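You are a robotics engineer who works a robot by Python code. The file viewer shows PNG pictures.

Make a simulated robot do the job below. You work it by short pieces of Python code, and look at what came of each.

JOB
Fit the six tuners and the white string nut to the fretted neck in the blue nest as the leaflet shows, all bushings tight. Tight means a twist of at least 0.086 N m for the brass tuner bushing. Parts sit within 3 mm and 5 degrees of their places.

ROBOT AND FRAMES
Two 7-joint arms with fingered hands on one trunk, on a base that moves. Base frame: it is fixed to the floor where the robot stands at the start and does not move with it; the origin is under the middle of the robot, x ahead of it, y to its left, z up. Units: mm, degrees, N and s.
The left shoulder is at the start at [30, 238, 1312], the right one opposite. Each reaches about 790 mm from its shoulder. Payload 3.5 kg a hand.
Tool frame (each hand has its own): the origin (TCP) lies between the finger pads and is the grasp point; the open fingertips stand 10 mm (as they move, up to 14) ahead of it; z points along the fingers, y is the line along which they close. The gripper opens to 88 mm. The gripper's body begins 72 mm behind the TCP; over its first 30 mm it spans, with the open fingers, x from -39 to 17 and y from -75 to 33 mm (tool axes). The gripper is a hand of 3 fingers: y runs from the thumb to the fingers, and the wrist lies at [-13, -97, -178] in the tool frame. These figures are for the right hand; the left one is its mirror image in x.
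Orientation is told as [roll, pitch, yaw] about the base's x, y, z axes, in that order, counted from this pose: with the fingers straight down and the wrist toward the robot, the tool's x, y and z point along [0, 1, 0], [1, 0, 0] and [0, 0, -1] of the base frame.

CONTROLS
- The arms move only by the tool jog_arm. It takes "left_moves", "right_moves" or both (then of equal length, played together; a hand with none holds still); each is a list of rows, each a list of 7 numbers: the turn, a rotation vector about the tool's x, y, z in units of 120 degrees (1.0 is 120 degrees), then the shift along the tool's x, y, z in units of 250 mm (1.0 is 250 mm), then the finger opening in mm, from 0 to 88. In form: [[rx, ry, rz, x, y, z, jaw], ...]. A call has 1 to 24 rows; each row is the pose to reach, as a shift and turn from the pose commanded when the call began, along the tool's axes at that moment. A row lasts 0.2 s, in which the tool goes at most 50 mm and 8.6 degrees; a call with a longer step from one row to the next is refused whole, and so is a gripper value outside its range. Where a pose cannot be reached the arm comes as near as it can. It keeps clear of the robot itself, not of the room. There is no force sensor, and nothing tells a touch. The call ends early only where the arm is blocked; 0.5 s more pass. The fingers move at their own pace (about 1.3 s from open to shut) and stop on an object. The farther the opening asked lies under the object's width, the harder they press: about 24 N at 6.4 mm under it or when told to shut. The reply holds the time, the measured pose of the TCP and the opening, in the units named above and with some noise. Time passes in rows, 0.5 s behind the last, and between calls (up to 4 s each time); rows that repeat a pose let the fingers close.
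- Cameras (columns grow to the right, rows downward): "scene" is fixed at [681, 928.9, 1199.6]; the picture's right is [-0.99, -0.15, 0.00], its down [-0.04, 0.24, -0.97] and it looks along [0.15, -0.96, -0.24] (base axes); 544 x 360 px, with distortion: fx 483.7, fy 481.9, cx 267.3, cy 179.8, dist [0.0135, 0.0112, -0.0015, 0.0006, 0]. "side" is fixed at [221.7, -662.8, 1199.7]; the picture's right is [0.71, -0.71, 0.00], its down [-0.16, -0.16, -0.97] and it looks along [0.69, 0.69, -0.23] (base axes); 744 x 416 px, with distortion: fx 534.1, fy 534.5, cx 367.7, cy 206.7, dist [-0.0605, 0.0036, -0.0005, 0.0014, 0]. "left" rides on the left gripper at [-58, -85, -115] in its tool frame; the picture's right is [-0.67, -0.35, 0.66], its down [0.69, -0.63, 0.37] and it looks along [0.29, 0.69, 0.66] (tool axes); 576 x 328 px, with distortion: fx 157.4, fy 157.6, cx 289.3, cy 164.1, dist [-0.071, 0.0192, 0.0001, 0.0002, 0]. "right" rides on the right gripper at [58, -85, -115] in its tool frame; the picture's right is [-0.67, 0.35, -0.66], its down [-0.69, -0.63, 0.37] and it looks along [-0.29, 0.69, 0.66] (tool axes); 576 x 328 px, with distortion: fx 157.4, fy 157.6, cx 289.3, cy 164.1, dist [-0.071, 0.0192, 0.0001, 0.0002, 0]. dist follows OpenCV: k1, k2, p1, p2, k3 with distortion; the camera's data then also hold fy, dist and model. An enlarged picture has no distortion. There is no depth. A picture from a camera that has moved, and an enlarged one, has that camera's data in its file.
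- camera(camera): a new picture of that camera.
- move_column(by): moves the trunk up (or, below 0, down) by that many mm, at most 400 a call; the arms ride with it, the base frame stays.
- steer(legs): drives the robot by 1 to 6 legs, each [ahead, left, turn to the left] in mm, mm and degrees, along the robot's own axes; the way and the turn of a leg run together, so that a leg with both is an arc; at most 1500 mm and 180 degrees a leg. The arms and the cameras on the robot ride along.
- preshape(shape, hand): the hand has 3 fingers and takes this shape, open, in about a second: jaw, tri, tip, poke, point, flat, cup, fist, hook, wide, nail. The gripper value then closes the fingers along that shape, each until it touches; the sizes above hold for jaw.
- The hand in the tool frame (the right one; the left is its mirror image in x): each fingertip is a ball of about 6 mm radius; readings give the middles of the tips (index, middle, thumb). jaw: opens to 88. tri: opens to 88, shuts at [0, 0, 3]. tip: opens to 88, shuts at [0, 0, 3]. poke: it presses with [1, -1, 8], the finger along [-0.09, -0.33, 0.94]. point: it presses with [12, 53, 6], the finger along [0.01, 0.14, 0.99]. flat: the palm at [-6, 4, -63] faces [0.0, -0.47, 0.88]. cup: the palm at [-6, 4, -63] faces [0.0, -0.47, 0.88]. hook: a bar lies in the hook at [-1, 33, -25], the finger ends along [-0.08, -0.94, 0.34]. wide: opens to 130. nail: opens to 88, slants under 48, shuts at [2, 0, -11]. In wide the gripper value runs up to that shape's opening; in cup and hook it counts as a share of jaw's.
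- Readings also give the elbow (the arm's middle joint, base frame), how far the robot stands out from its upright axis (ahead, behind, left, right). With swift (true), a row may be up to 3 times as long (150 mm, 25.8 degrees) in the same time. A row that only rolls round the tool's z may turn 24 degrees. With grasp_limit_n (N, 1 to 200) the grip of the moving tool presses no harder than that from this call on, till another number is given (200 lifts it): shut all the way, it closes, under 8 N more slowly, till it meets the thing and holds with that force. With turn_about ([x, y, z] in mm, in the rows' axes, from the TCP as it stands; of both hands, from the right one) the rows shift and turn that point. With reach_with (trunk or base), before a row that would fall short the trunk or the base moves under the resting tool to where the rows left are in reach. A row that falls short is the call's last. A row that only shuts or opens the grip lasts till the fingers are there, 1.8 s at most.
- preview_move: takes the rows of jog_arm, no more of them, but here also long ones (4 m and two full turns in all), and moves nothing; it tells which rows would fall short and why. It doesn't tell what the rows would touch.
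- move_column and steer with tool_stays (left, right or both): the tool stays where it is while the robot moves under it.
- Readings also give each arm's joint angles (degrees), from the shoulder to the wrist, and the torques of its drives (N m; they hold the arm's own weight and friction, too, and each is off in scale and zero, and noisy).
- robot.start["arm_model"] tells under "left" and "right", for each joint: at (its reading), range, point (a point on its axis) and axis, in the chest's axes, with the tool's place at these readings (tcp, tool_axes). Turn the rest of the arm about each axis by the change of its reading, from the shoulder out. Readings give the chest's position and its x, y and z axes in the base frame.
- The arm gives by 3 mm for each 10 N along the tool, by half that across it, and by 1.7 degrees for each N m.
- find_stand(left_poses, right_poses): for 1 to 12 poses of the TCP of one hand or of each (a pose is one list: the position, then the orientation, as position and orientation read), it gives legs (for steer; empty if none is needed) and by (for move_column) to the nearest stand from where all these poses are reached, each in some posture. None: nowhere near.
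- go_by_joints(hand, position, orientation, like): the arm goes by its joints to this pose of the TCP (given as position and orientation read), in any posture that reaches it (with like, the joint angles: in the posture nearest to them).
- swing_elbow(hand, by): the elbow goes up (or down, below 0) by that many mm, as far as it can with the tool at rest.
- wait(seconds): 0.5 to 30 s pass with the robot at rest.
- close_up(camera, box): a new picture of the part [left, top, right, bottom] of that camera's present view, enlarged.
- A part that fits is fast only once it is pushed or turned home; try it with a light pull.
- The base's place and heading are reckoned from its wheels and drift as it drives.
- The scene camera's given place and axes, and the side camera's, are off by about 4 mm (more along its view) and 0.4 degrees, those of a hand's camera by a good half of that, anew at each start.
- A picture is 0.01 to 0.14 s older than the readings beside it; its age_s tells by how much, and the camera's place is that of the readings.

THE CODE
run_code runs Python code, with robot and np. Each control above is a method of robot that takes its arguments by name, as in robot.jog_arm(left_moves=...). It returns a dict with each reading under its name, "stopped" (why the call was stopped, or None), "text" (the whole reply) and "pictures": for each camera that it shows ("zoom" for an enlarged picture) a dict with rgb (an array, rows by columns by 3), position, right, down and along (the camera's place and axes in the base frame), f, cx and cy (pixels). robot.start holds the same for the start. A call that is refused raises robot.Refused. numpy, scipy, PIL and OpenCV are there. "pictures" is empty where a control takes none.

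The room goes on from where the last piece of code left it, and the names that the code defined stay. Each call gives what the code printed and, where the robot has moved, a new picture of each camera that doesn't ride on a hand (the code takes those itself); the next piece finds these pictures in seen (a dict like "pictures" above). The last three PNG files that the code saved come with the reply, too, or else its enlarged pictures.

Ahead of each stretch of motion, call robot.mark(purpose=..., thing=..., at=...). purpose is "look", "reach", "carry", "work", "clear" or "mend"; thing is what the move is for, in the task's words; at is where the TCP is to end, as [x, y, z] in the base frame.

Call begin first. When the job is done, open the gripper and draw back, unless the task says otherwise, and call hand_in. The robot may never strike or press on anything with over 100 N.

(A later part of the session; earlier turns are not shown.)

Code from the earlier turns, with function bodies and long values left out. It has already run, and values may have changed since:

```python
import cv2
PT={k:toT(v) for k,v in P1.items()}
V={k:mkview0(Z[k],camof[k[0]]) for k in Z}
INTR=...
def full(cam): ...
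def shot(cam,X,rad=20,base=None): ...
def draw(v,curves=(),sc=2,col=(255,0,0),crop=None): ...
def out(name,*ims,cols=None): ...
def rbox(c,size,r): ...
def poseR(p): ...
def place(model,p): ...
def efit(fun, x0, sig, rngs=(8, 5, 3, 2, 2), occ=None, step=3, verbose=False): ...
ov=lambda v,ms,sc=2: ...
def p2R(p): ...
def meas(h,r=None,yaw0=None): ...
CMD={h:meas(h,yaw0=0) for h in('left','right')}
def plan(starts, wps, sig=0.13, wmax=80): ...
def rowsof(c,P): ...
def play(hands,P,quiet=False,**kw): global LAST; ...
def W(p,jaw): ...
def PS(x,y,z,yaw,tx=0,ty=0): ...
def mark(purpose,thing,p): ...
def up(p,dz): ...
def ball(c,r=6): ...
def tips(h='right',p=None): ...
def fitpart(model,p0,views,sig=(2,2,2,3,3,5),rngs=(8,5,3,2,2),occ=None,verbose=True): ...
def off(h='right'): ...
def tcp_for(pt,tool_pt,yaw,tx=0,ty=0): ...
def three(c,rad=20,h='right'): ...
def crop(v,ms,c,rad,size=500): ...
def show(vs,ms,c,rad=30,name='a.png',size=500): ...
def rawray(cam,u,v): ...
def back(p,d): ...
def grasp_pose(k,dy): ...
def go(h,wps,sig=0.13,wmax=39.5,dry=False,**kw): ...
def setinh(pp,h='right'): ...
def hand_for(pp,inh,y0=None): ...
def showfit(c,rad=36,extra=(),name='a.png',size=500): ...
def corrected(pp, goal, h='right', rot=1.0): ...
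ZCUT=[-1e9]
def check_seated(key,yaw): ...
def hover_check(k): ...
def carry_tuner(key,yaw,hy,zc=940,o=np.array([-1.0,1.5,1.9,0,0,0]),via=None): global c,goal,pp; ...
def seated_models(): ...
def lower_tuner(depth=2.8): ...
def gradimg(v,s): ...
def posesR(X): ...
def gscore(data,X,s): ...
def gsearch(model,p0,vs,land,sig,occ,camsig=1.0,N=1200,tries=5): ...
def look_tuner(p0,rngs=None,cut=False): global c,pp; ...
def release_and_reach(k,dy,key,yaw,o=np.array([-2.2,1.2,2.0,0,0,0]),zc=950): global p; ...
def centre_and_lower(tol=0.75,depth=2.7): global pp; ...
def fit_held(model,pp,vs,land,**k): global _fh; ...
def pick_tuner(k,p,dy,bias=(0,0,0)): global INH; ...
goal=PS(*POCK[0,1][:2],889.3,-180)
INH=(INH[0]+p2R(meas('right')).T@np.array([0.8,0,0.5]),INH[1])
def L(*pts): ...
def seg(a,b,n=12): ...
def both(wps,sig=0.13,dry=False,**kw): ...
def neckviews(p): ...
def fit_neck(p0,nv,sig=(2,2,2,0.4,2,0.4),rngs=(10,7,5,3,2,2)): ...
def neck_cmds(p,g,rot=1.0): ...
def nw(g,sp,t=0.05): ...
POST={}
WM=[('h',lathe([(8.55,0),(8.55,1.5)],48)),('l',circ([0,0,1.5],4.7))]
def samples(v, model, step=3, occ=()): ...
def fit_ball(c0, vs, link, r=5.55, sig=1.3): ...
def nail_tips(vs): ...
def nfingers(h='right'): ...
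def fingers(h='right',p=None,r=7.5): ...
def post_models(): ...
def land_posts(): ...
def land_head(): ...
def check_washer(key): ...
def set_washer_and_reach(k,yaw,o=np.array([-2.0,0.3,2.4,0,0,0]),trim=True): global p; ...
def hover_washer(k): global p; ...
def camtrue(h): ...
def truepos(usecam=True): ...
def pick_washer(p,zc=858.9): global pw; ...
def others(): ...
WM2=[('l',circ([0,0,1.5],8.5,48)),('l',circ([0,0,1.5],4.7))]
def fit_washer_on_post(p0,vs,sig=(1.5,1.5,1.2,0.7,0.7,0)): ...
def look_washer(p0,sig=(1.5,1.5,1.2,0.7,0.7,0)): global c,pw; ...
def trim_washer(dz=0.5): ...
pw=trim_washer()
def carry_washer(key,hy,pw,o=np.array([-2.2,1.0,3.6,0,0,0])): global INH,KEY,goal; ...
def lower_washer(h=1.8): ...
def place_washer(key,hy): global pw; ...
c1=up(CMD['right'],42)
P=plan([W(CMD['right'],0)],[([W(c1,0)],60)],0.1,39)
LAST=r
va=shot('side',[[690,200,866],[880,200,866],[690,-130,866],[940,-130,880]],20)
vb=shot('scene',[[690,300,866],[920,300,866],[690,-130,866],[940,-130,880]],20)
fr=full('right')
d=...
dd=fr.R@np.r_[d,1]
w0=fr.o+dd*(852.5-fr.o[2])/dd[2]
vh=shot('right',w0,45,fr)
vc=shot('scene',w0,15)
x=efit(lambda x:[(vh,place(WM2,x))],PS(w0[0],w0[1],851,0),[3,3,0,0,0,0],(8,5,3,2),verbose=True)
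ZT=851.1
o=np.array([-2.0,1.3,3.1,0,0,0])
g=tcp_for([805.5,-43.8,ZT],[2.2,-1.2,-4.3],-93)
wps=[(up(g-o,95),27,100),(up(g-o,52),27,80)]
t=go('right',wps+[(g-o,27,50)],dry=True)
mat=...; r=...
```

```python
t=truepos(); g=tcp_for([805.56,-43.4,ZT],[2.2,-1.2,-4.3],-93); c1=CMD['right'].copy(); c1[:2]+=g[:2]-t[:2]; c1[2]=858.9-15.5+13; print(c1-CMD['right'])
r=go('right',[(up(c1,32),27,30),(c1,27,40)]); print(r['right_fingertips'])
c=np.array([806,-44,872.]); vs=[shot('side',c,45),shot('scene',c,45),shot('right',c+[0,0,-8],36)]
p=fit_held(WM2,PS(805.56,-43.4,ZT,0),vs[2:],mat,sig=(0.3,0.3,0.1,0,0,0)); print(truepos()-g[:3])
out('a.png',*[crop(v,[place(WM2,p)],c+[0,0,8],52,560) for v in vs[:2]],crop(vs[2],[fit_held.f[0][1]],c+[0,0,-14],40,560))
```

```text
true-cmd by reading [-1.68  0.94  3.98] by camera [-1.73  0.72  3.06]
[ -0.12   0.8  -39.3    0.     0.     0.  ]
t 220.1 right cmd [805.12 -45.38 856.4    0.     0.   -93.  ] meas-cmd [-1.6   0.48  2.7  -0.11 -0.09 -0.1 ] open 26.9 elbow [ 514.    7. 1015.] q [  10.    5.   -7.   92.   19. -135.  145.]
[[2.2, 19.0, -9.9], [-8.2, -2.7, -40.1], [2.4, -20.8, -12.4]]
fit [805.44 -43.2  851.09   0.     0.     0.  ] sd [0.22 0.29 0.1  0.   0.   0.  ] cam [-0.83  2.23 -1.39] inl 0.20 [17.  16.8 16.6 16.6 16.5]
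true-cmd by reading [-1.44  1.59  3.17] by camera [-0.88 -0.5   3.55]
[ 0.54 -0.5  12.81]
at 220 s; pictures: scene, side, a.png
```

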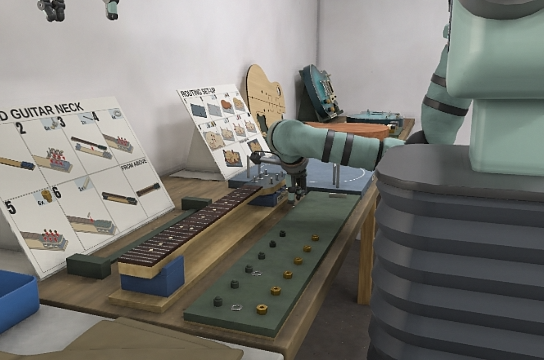

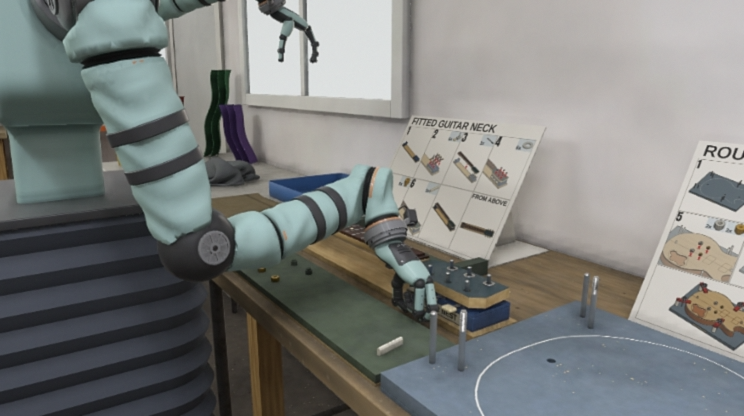

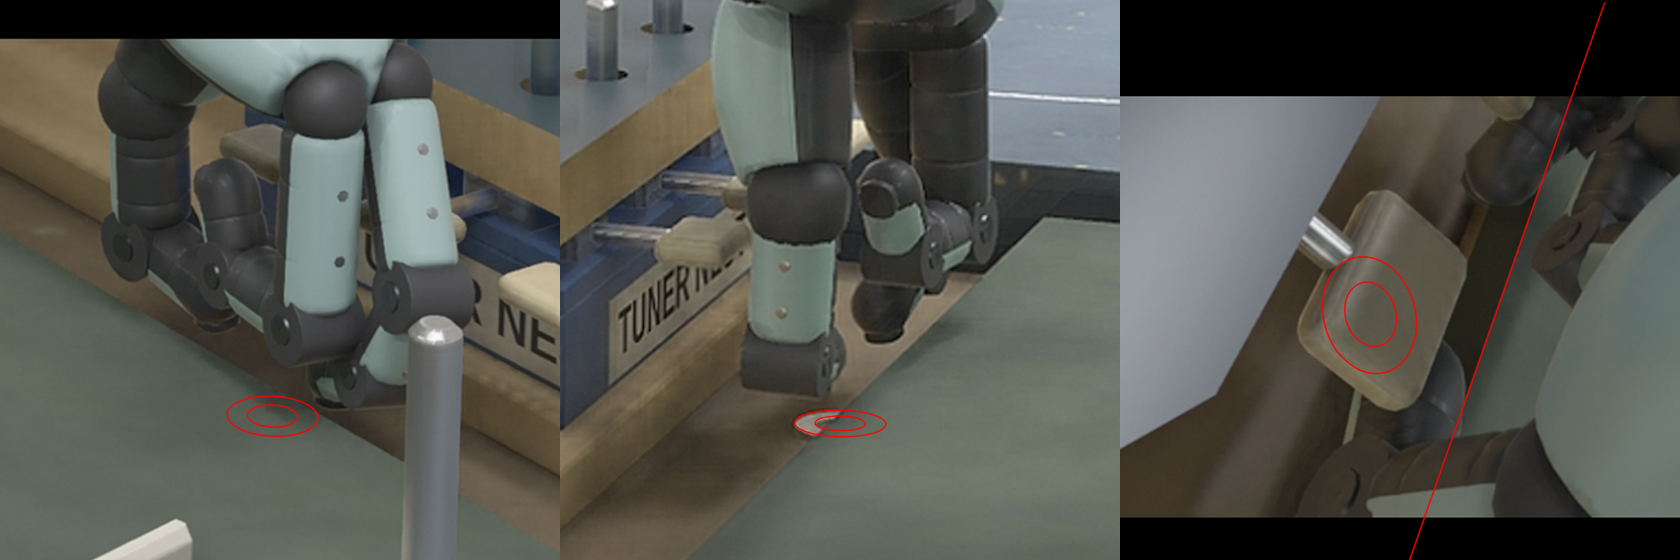

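```python
c1=CMD['right']+[-0.3,0,-13,0,0,0]
P=plan([W(CMD['right'],27)],[([W(up(c1,4),27)],25),([W(c1,27)],15)],0.1,39)
r=play(['right'],P); print(r['right_fingertips'])
c=np.array([806,-44,860.]); v0=shot('scene',c,20)
if off()[2]<5.5:
    r=play(['right'],np.array([W(c1,0)]),grasp_limit_n=5); print(r['right_fingertips']); v1=shot('scene',c,20)
    r=play(['right'],np.array([W(up(c1,d),0) for d in(3,9,16,24)])); print(r['right_fingertips'])
    p0=PS(805.5,-44,ZT+23,0); vs=three(p0[:3],26)
    out('a.png',crop(v0,[],c,26,400),crop(v1,[],c,26,400),*[crop(v,[],p0[:3],26,400) for v in vs],cols=3)
```

```text
t 221.4 right cmd [804.82 -45.38 843.4    0.     0.   -93.  ] meas-cmd [-1.48  0.35  4.5  -0.3  -0.08  0.  ] open 26.9 elbow [ 511.    2. 1014.] q [  10.    6.   -8.   90.   18. -132.  145.]
[[2.2, 19.0, -9.9], [-8.2, -2.7, -40.1], [2.4, -20.8, -12.4]]
t 223.3 right cmd [804.82 -45.38 843.4    0.     0.   -93.  ] meas-cmd [-1.7   0.41  4.5  -0.2  -0.09  0.  ] open 0.0 elbow [ 509.    2. 1014.] q [  10.    6.   -8.   90.   18. -132.  145.]
[[3.0, 2.8, -9.6], [-8.2, -2.7, -40.1], [1.7, -6.3, -10.9]]
t 224.5 right cmd [804.82 -45.38 867.4    0.     0.   -93.  ] meas-cmd [-2.62  0.94  2.2  -0.11 -0.19 -0.2 ] open 0.0 elbow [ 510.    9. 1015.] q [  10.    4.   -5.   94.   18. -137.  143.]
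[[4.4, 1.3, -10.8], [-6.8, -2.4, -47.8], [2.7, -5.9, -12.1]]
at 225 s; pictures: scene, side, a.png
```

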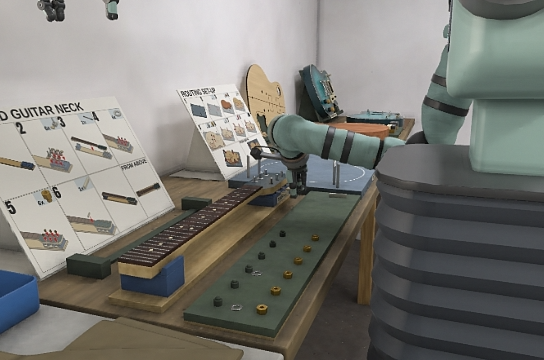

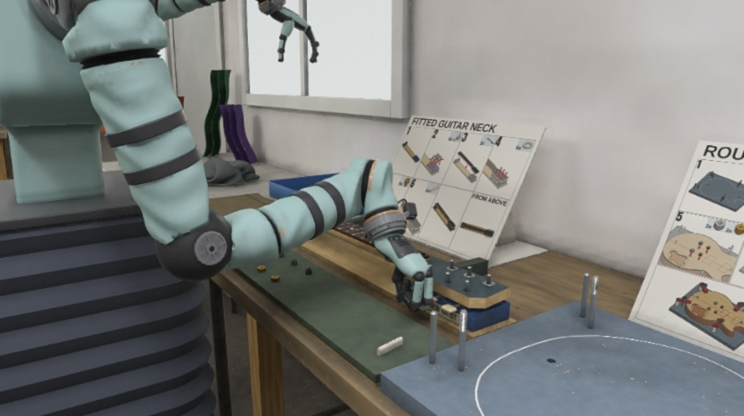

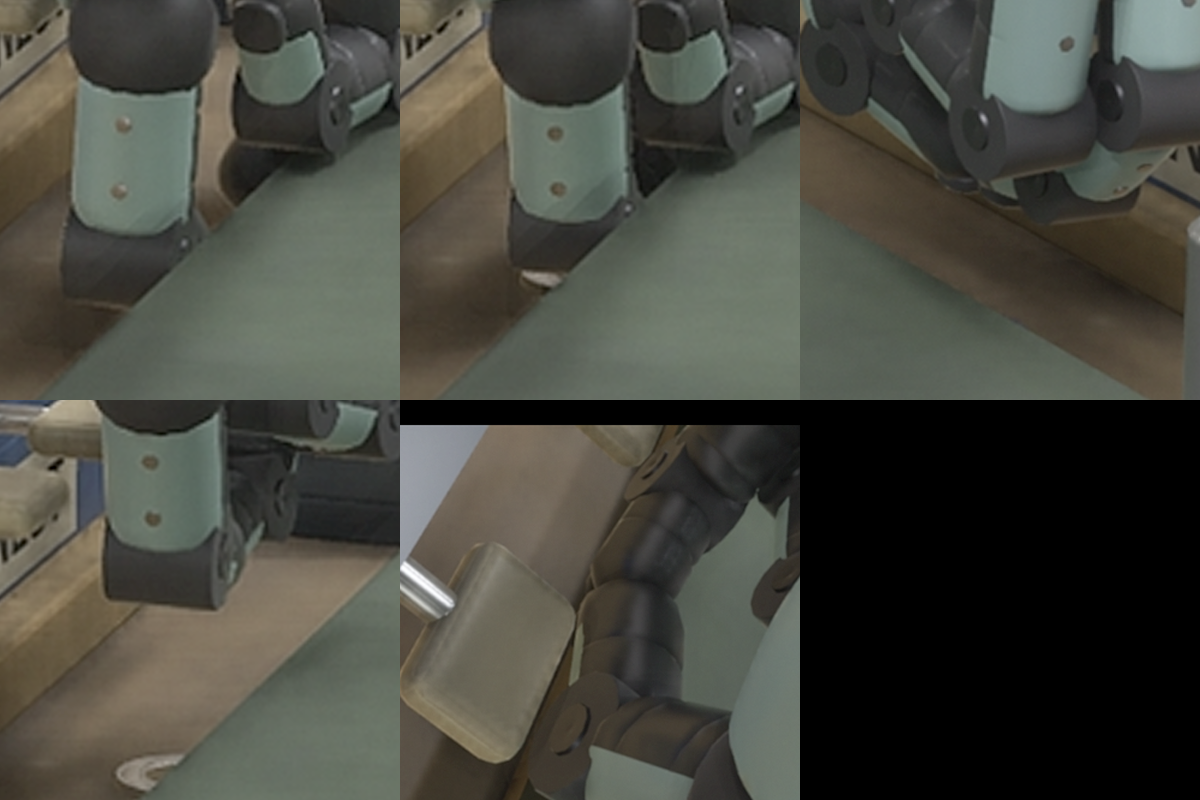

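```python
o=np.array([-1.9,1.0,3.1,0,0,0])
IT=np.array([0.6,44.5,2.6])
def index_pose(x,y,hb): return tcp_for([x,y,ZT+hb],IT,-90,3,-5)   # hb: height of the ball's middle
g=index_pose(805.5,-43.4,6+20); print(g, g[:3]+p2R(g)@np.array([0,-46,1.5]))
wps=[(up(CMD['right'],14),20,40),(g-o,80,60,0.9)]
t=go('right',wps+[(index_pose(805.5,-43.4,6)-o,80,50),(index_pose(819,60,6)-o,80,50),(PS(818,58,845,-90),27,50)],dry=True); print(t)
if t.startswith('every'):
    mark('mend','washer',g); r=go('right',wps); print(r['right_fingertips'])
    c=np.array([806,-44,866.]); vs=[shot('side',c,35),shot('scene',c,35),shot('right',c,30)]
    out('a.png',*[crop(v,[place(WM2,p),tips()],c,36,500) for v in vs])
```

```text
[804.57   0.9  881.96   3.    -5.   -90.  ] [804.6   46.92 882.87]
every row is in reach
right fingertips at the last pose, as now bent (base frame): [[818.0, -99.0, 858.0], [808.0, -93.0, 895.0], [817.0, -91.0, 859.0]]
t 226.8 right cmd [806.47  -0.1  878.86   3.    -5.   -90.  ] meas-cmd [-2.16  0.38  2.64  0.    0.   -0.03] open 67.9 elbow [ 501.   27. 1011.] q [   8.    1.  -10.  100.   17. -135.  145.]
[[0.3, 43.6, 1.7], [-6.8, -2.8, -40.0], [0.5, -40.5, 0.6]]
at 227 s; pictures: scene, side, a.png
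```

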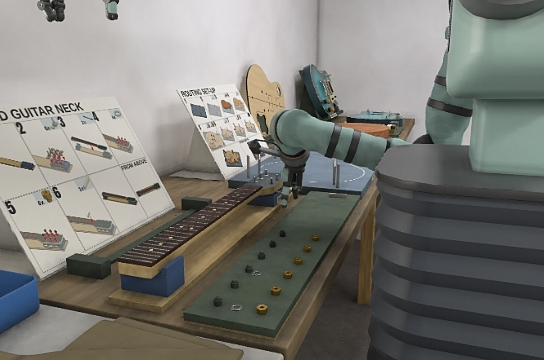

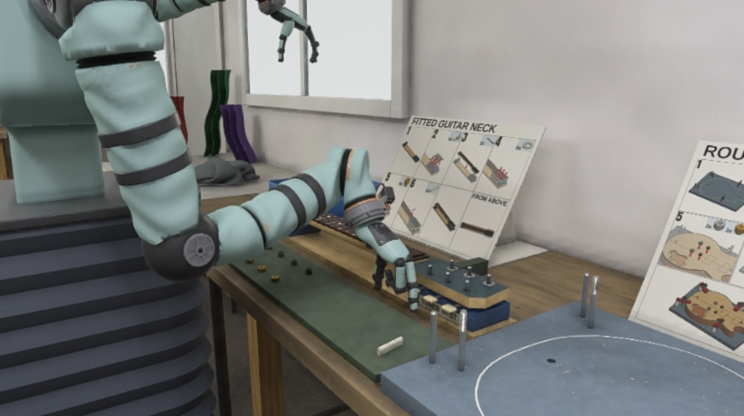

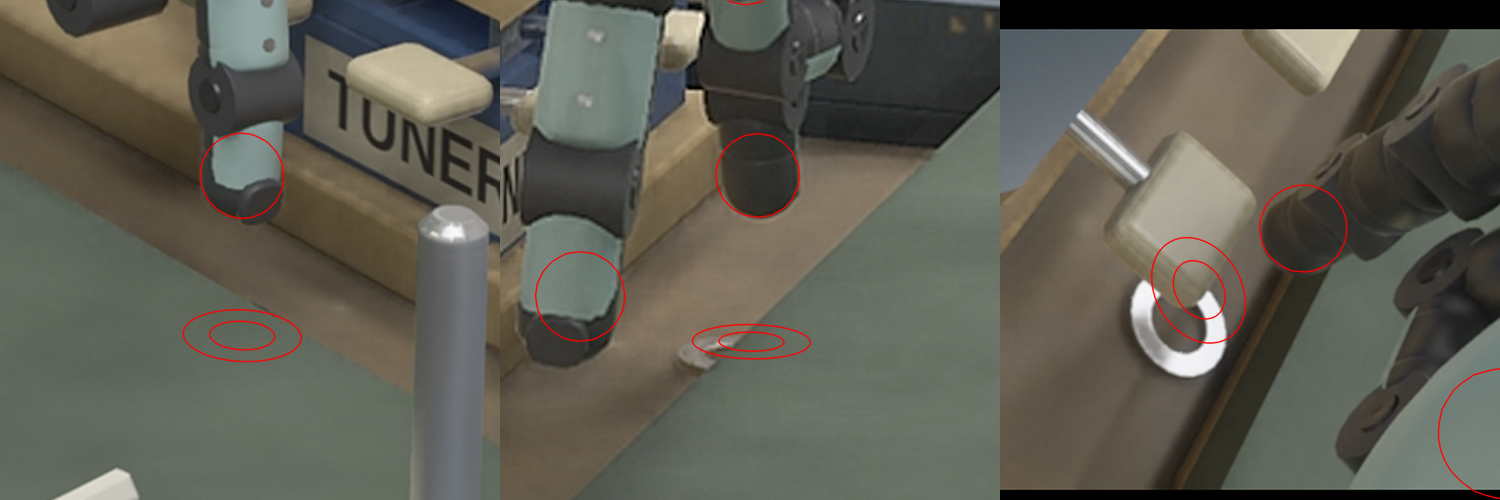

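```python
vs=[shot('side',c,35),shot('scene',c,35),shot('right',c,36)]
land=seated_models()[4::5]+mat
p=fit_held(WM2,PS(805.5,-36,ZT,0),vs[1:],land,sig=(2,2.5,0.1,0,0,0),other=[('h',rbox([780,-40,858.8],[28.8,150,15.5],0.1))][:0])
m=meas('right'); c0=m[:3]+p2R(m)@np.array(LAST['right_fingertips'][0]); bi,inl=fit_ball(c0,vs[:2],np.array([0,-0.2,1.])); print(bi,bi-c0,inl, truepos()-m[:3])
out('a.png',*[crop(v,[mm,[ball(bi,5.55)]],c,36,450) for v,mm in [(vs[0],place(WM2,p))]+fit_held.f])
```

```text
fit [806.1  -37.58 851.09  -0.     0.     0.  ] sd [0.13 0.23 0.1  0.   0.   0.  ] cam [-0.68  1.16 -0.46] inl 0.68 [138.5 138.2 138.2 138.2 138. ]
true-cmd by reading [-2.15  1.48  2.96] by camera [-2.18  1.47  2.67]
[804.75 -44.66 876.58] [-0.08 -1.49 -0.98] 0.6262578442605553 [-0.03  1.08  0.33]
at 227 s; pictures: a.png
```

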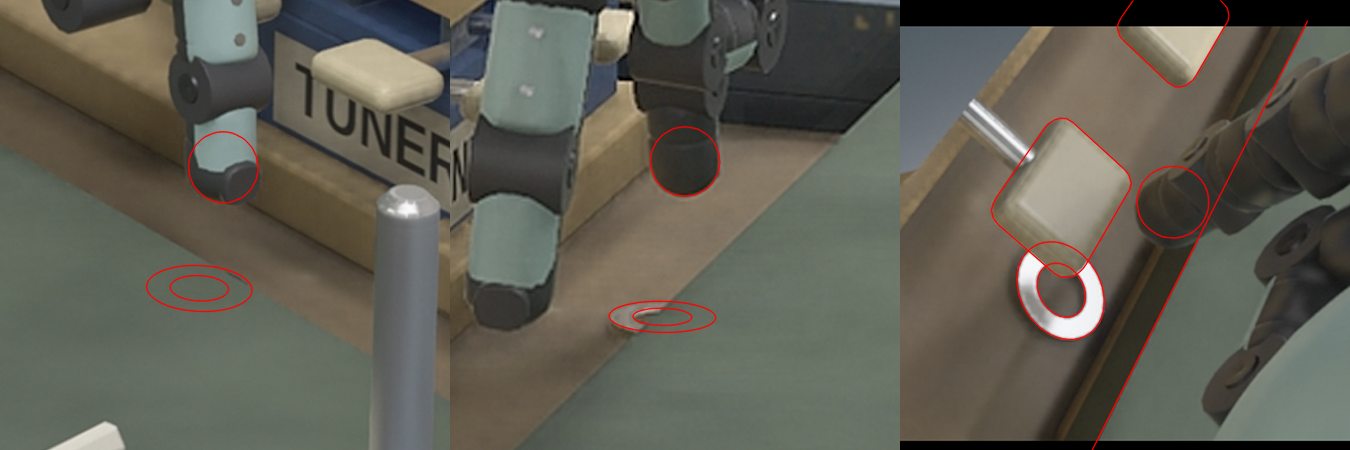

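```python
c0=CMD['right'].copy(); c1=c0+[1.3,6.6,-20.7,0,0,0]; c2=c1+[0,25,0,0,0,0]
mark('mend','washer',[806,33,861])
r=go('right',[(up(c1,14),80,30),(c1,80,25),(c1,80,25,0.2),(c2,80,30)]); print(r['right_fingertips'])
c=np.array([806,-12,858.]); vs=[shot('scene',c,30),shot('right',c,30)]
out('a.png',*[crop(v,[place(WM2,PS(806,-12.6,ZT,0))],c,30,450) for v in vs])
```

```text
t 229.9 right cmd [807.77  31.5  858.16   3.    -5.   -90.  ] meas-cmd [-1.33  0.26  4.04 -0.11 -0.   -0.13] open 77.4 elbow [ 505.   38. 1010.] q [   9.   -1.  -13.   94.   15. -133.  149.]
[[0.0, 45.8, 2.8], [-6.8, -2.8, -40.0], [0.0, -46.9, 1.8]]
at 230 s; pictures: scene, side, a.png
```

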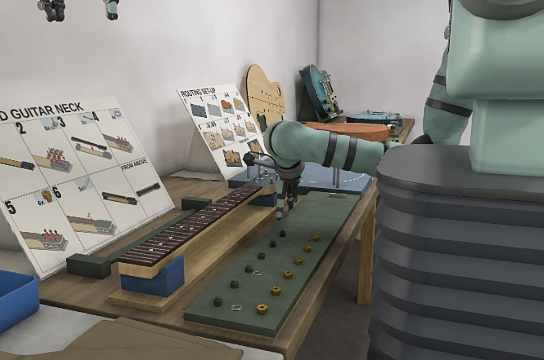

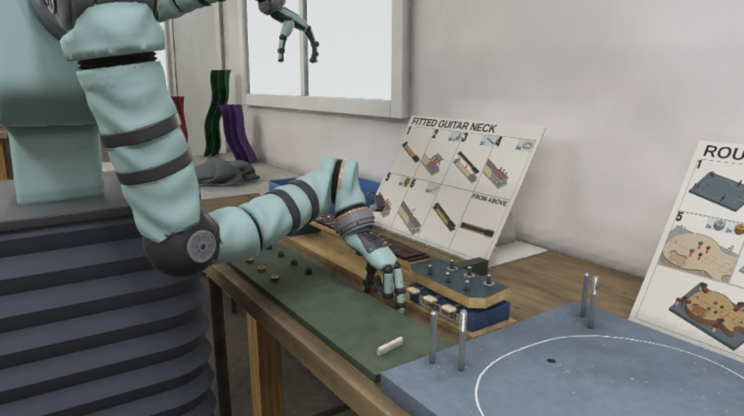

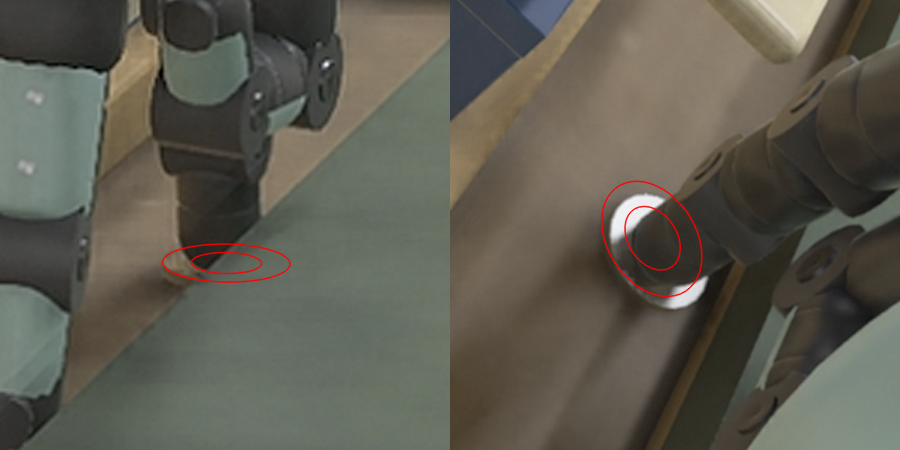

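```python
c0=CMD['right'].copy(); c1=c0+[0.5,32,0,0,0,0]; c2=c0+[12.5,70,0,0,0,0]
g=tcp_for([818,58,ZT],[2.2,-1.2,-4.3],-90); o=np.array([-2.0,1.3,3.1,0,0,0])
mark('mend','washer',up(g,10))
b=up(g-o,26)
r=go('right',[(c1,80,40),(c2,80,40),(c2,80,40,0.2),(up(c2,14),80,50),(b,27,50,1.0),(up(g-o,10),27,50,0.5)]); print(r['right_fingertips'])
c=np.array([818,58,858.]); vs=three(c,32)
mat=[('l',np.array([[794.45,0,866.6],[794.45,120,866.6]]))]
p=fit_held(WM2,PS(818,58,ZT,0),vs,mat,sig=(2,2.5,0.1,0,0,0))
out('a.png',*[crop(v,[mm,tips()],c,36,450) for v,mm in fit_held.f])
```

```text
t 234.8 right cmd [817.8  55.5 853.7   0.    0.  -90. ] meas-cmd [-1.03  0.69  2.9   0.1  -0.2   0.1 ] open 26.7 elbow [ 533.   48. 1021.] q [  16.   -1.  -17.   85.   23. -142.  159.]
[[1.9, 18.7, -11.0], [-6.8, -2.8, -40.0], [1.4, -20.8, -11.9]]
fit [818.68  67.24 850.87  -0.     0.    -0.  ] sd [0.19 0.2  0.07 0.   0.   0.  ] cam [-0.14 -0.53 -0.64] inl 0.77 [133.9 133.6 133.3 132.1 128.7]
at 235 s; pictures: scene, side, a.png
```

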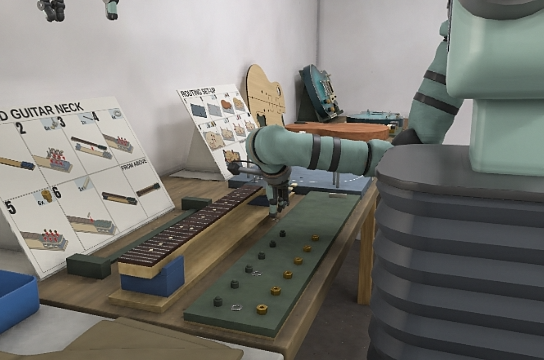

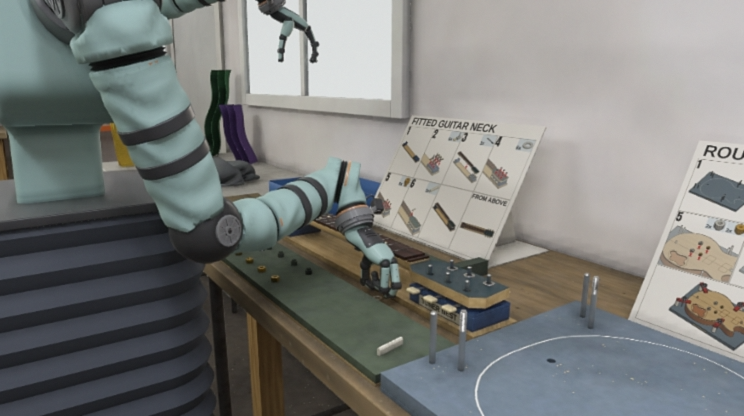

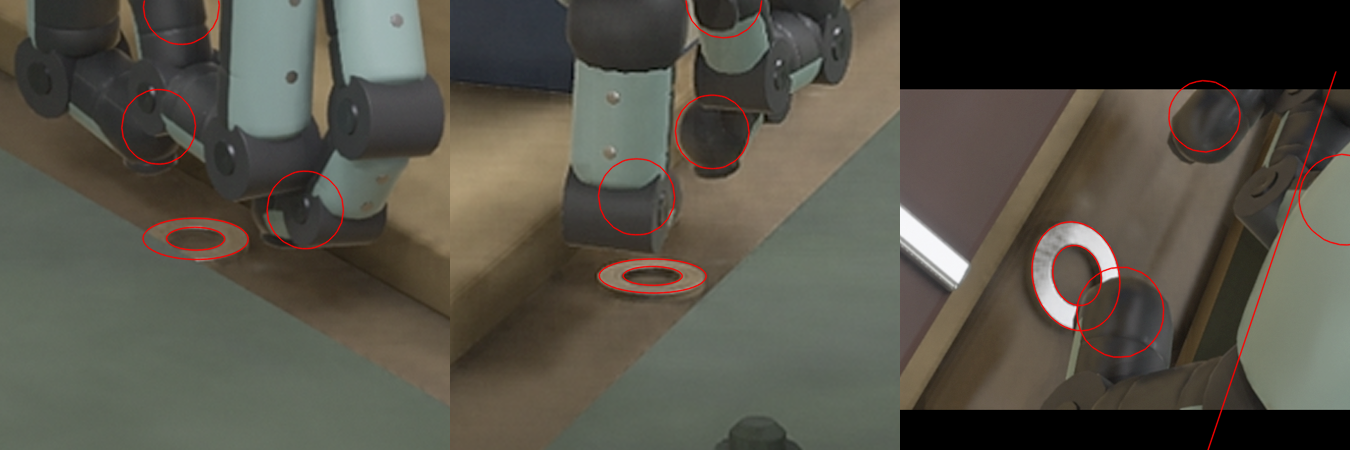

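```python
def pick_washer(p,zc=858.9,lift=(3,10,18,26),purpose='reach'):
    global pw
    t=truepos(); g=tcp_for(p[:3],[2.3,-1.5,0],CMD['right'][5]); c1=CMD['right'].copy(); c1[:2]+=g[:2]-t[:2]
    c1[2]=zc-0.6*((t[2]-CMD['right'][2])-3.1); print('shift',c1-CMD['right'])
    mark(purpose,'washer',[g[0],g[1],zc+3])
    P=plan([W(CMD['right'],27)],[([W(up(c1,6),27)],25),([W(c1,27)],20)],0.1,39)
    r=play(['right'],np.vstack([P,W(c1,27),W(c1,0)]),grasp_limit_n=5,quiet=True); print(r['right_opening'],r['right_fingertips'],off())
    if r['right_opening']<5: return False
    mark('carry','washer',[g[0],g[1],zc+29])
    r=play(['right'],np.array([W(up(c1,d),0) for d in lift]),quiet=True); print(r['right_opening'],r['right_fingertips'])
    p0=up(p,lift[-1]-1); c=p0[:3]+[0,0,4]; vs=three(c,26); ZCUT[0]=-1e9
    pw=fit_held(WM,p0,vs,[],sig=(2,2,1.5,4,4,0)); showfit(c,22,name='b.png',size=400)
    return r['right_opening']>5 and efit.inl>0.55
print(pick_washer(p,zc=843.2,purpose='mend'))
```

```text
true-cmd by reading [-1.2   1.84  3.04] by camera [-1.82  2.6   3.37]
shift [  0.32   8.06 -10.52   0.     0.     0.  ]
8.7 [[3.0, 9.0, -10.1], [-6.9, -3.1, -44.5], [2.0, -15.1, -10.7]] [-0.64  0.51  3.02  0.1  -0.2   0.1 ]
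8.6 [[3.0, 9.0, -10.1], [-6.5, -3.2, -46.7], [2.0, -15.1, -10.7]]
fit [819.5   67.19 876.98   3.65  -4.58   0.  ] sd [0.37 0.5  0.25 1.3  1.2  0.  ] cam [-0.77 -0.55 -0.21] inl 0.66 [61.3 61.2 61.2 61.2 61.1]
True
at 239 s; pictures: scene, side, b.png
```

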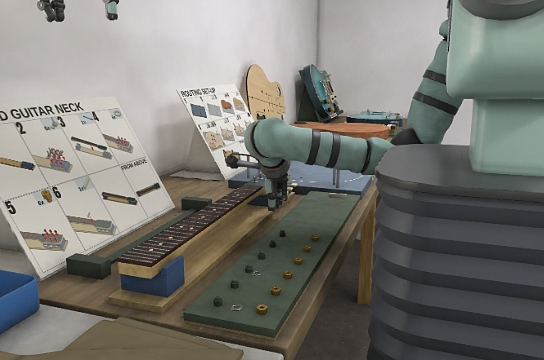

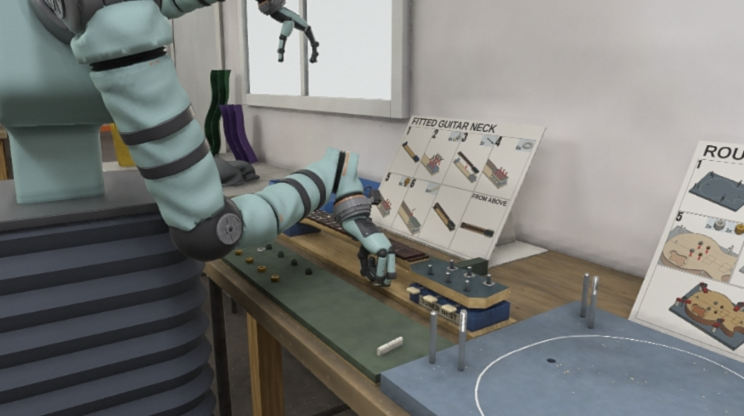

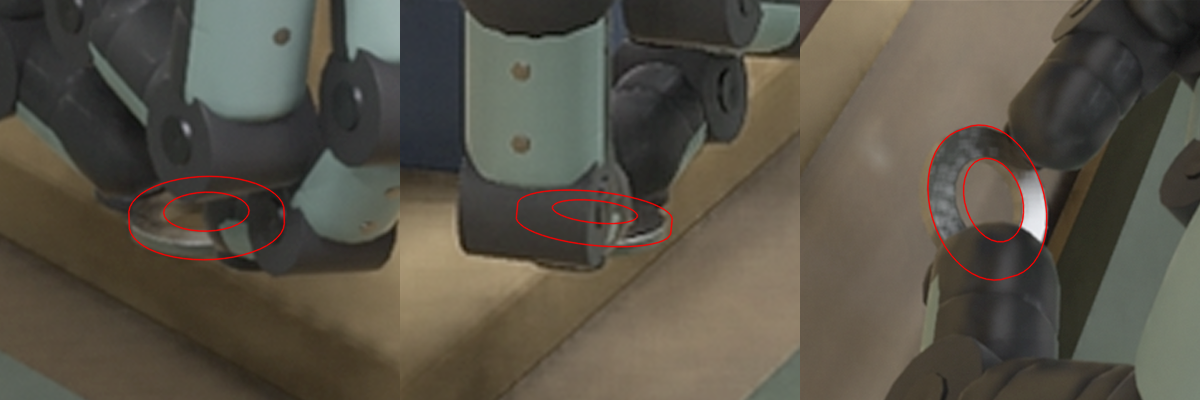

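```python
def carry_washer(key,hy,pw,o=np.array([-2.2,1.0,3.2,0,0,0]),sp=110):
    global goal,KEY,INH
    KEY=key; pw=pw.copy(); pw[5]=CMD['right'][5]; t=truepos(); R=p2R(CMD['right']); pw[3:5]=CMD['right'][3:5]+0.3*(pw[3:5]-CMD['right'][3:5])
    INH=(R.T@(pw[:3]-t),R.T@poseR(pw)); print('in hand',INH[0])
    goal=PS(*POST[key][:2],911.8,hy); hg=hand_for(goal,INH,hy); hg[3:5]=np.clip(hg[3:5],-2,2); mark('carry','washer',hg)
    c0=CMD['right']; b=up(hg-o,30); a=c0*0.94+b*0.06; a[2]=max(c0[2],b[2]-12); m=c0*0.6+b*0.4; m[2]=b[2]+3
    r=go('right',[(a,0,70),(m,0,sp),(b,0,sp),(up(hg-o,18.5),0,30)],sig=0.22,quiet=True); print(r['right_opening'],off())
    if r['right_opening']<4: raise RuntimeError('washer lost')
    return look_washer(up(goal,18.5))
def finish_washer():
    global pw
    if efit.inl<0.55 or np.linalg.norm(pw[:2]-goal[:2])>3.5 or efit.sd[0]>0.6: print('CHECK'); return
    pw=lower_washer(2.2)
    if efit.inl>0.7 and np.linalg.norm(pw[:2]-goal[:2])>1.1: pw=trim_washer(0.9)
pw=carry_washer((0,0),-25,pw); finish_washer()
```

```text
true-cmd by reading [-1.24  1.58  2.93] by camera [-2.02  1.43  3.17]
in hand [ 3.24 -2.16 -4.74]
0.0 [-1.5   0.62  2.32  0.05  0.42 -0.31]
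Traceback (most recent call last):
  File "code106", line 16, in <module>
    pw=carry_washer((0,0),-25,pw); finish_washer()
  File "code106", line 9, in carry_washer
    if r['right_opening']<4: raise RuntimeError('washer lost')
                             ^^^^^^^^^^^^^^^^^^^^^^^^^^^^^^^^^
RuntimeError: washer lost
at 243 s; pictures: scene, side
```

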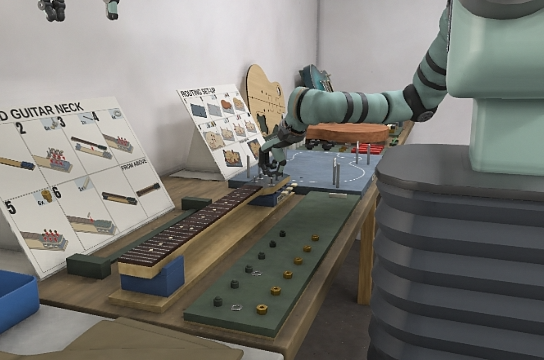

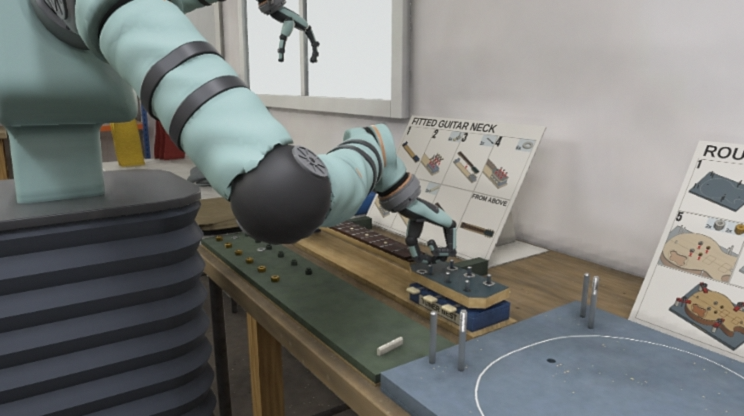

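```python
va=shot('side',[[690,200,866],[880,200,866],[690,-130,866],[940,-130,880]],20); vb=shot('scene',[[690,300,866],[920,300,866],[690,-130,866],[940,-130,880]],20)
out('a.png',draw(va,sc=2)); out('b.png',draw(vb,sc=2.4)); out('c.png',draw(full('right'),sc=2))
print(LAST['right_fingertips'])
```

```text
[[3.1, 3.8, -9.9], [-6.6, -3.4, -40.2], [2.0, -7.9, -10.9]]
at 243 s; pictures: a.png, b.png, c.png
```

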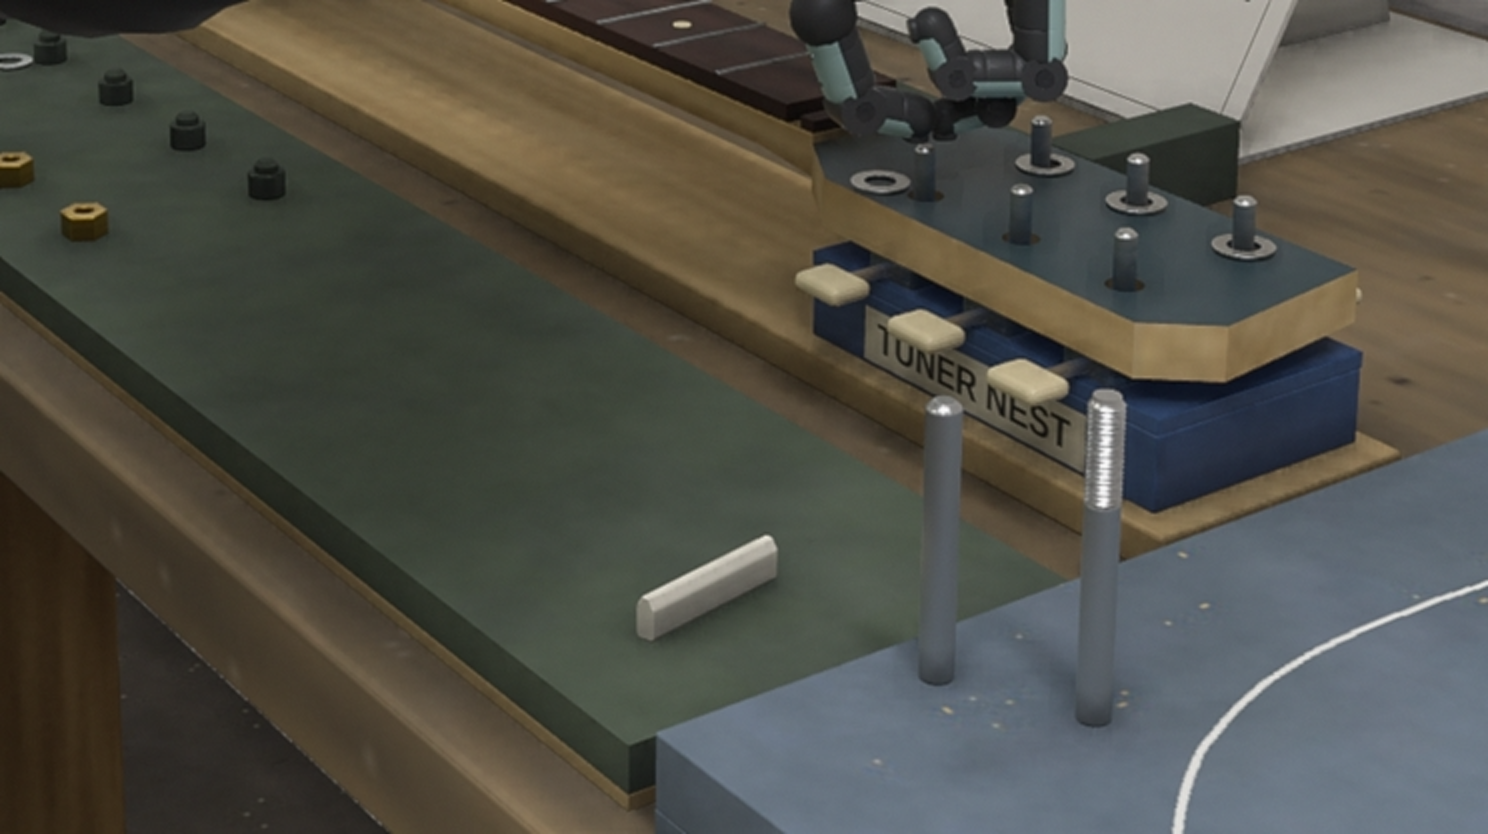

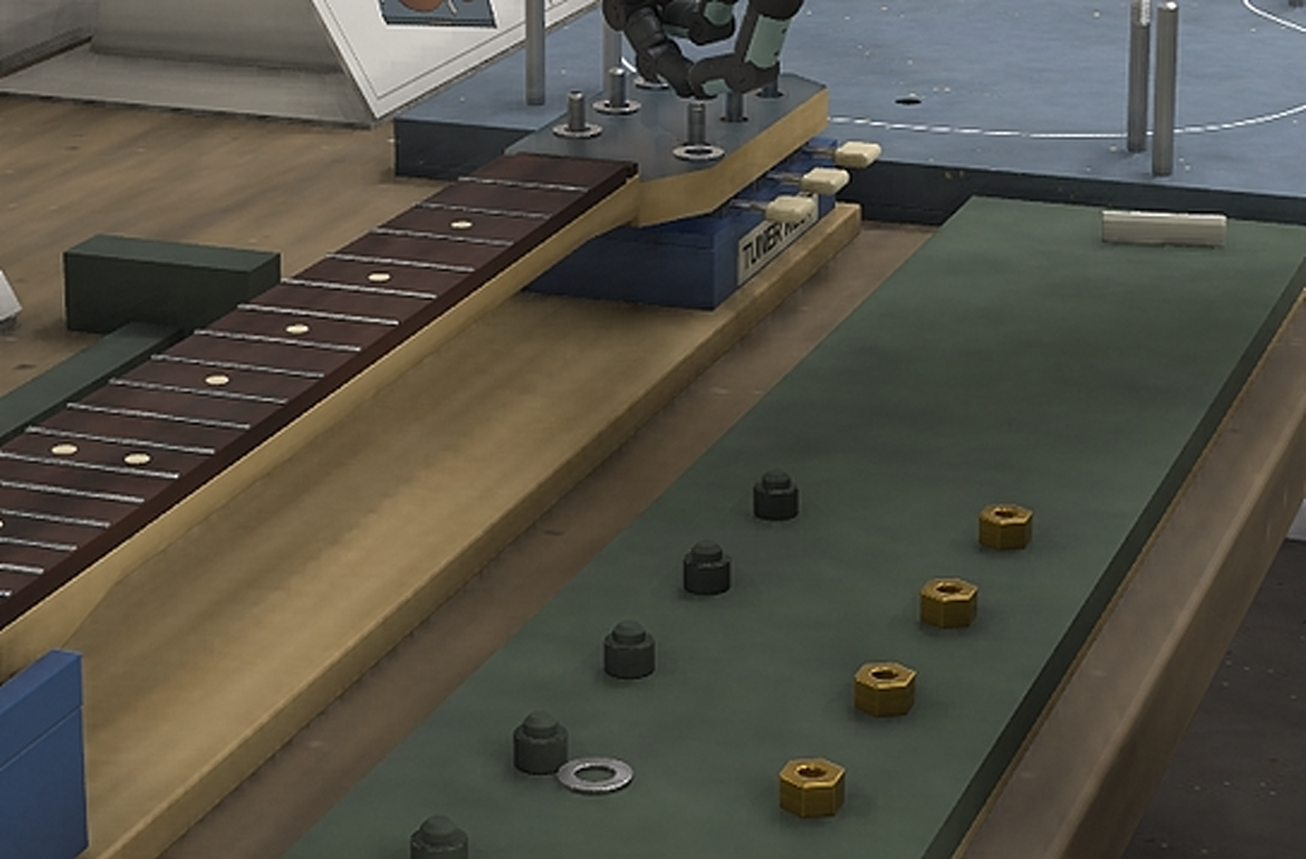

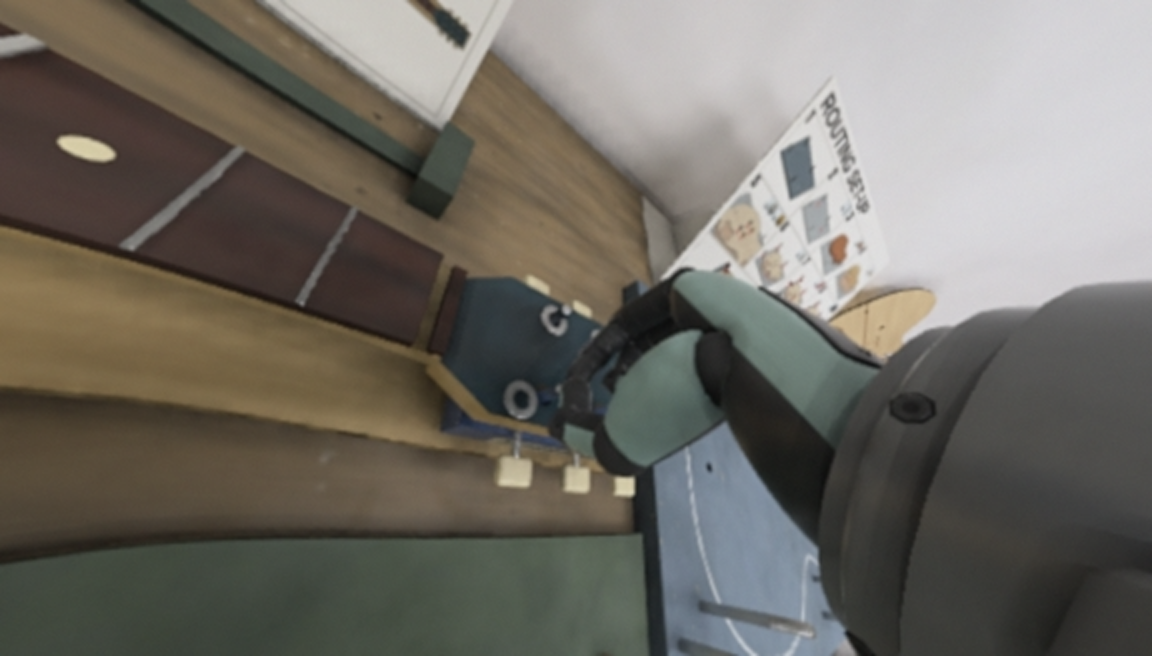

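```python
w0=va.onz(880,181,913.3,2); print(w0); ZCUT[0]=-1e9
v=[shot('side',w0,15),shot('scene',w0,15)]
p=fitpart(WM2,PS(w0[0],w0[1],911.8,0),v,sig=(2,2,0.2,0,0,0),rngs=(5,3,2,2)); print(p, p[:2]-POST[0,0][:2])
for yaw in(45,55,65):
    R=p2R(PS(0,0,0,yaw)); print(yaw,R.T@(POST[0,0][:3]-p[:3]))
show(v,[place(WM2,p)],p[:3],25,size=400)
```

```text
[852.23  -4.97 913.3 ]
n 124 inl 0.93 sd [0.21 0.21 0.09 0.   0.   0.  ]
[852.29  -5.11 911.85   0.     0.     0.  ] [-5.37 13.13]
45 [-13.08  -5.49 -14.88]
55 [-11.93  -7.68 -14.88]
65 [-10.42  -9.63 -14.88]
at 243 s; pictures: a.png
```

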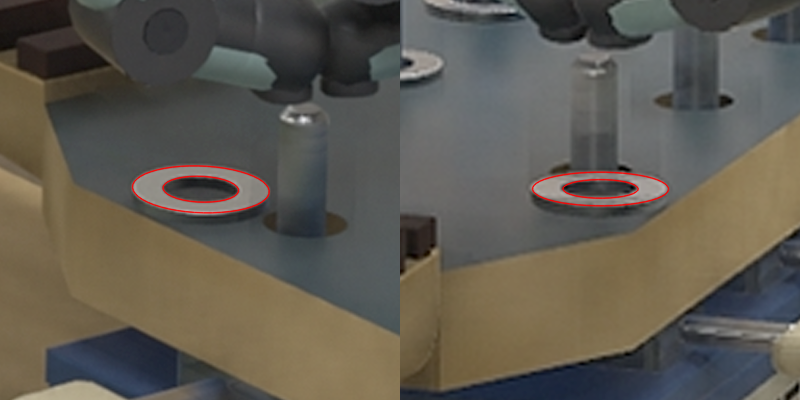

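```python
o=np.array([-2.0,1.2,3.1,0,0,0]); g=tcp_for(p[:3],[2.3,-1.5,-4.3],62)
mark('mend','washer',g)
a=up(CMD['right'],6); a[5]+=8
r=go('right',[(a,8,40),(up(g-o,23),27,60),(up(g-o,18),27,40)]); print(r['right_fingertips'])
c=p[:3]+[0,0,10]; vs=three(c,30); KEY=(0,0)
pq=fit_held(WM2,p,vs,land_head(),sig=(0.3,0.3,0.05,0,0,0),other=others())
out('a.png',*[crop(v,[mm,tips()],c,36,450) for v,mm in fit_held.f])
```

```text
t 245.9 right cmd [857.02  -6.06 922.45   0.     0.    62.  ] meas-cmd [-1.36  0.03  0.85  0.18  0.13  0.  ] open 26.2 elbow [ 577. -222. 1197.] q [ 33.  64. -52.  93. 107. -50. -31.]
[[1.4, 18.9, -9.9], [-6.6, -3.4, -40.2], [0.8, -20.3, -12.1]]
fit [851.49  -5.3  911.89  -0.     0.    -0.  ] sd [0.09 0.15 0.04 0.   0.   0.  ] cam [ 1.72 -1.39 -0.23] inl 0.75 [209.  208.4 208.2 208.  206.9]
at 246 s; pictures: scene, side, a.png
```

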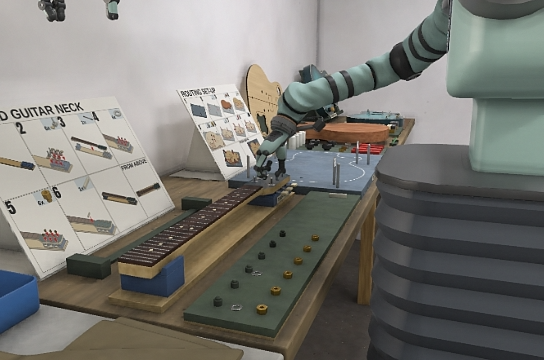

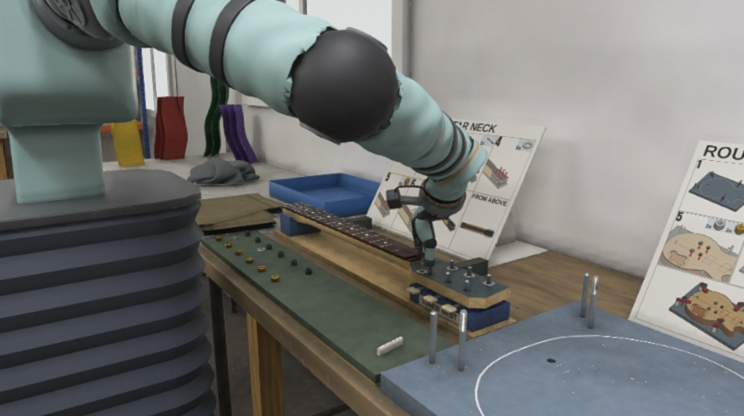

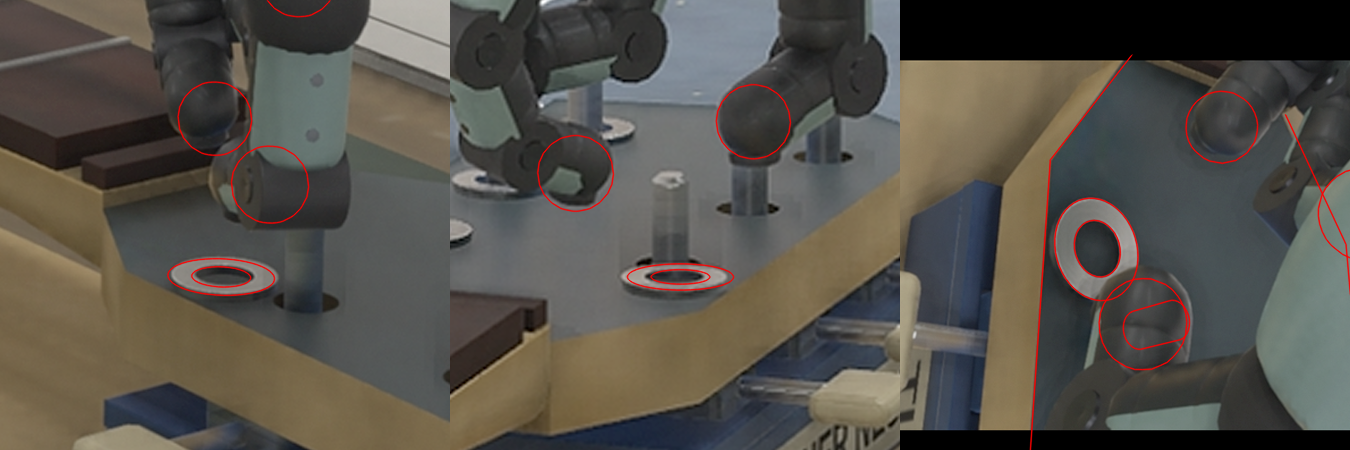

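```python
c=np.array([853,-8,915.]); vs=three(c,28)
out('a.png',*[crop(v,[place(WM,p),tips()],c,34,600) for v in vs])
print(LAST['right_fingertips'])
```

```text
[[1.4, 18.9, -9.9], [-6.6, -3.4, -40.2], [0.8, -20.3, -12.1]]
at 246 s; pictures: a.png
```

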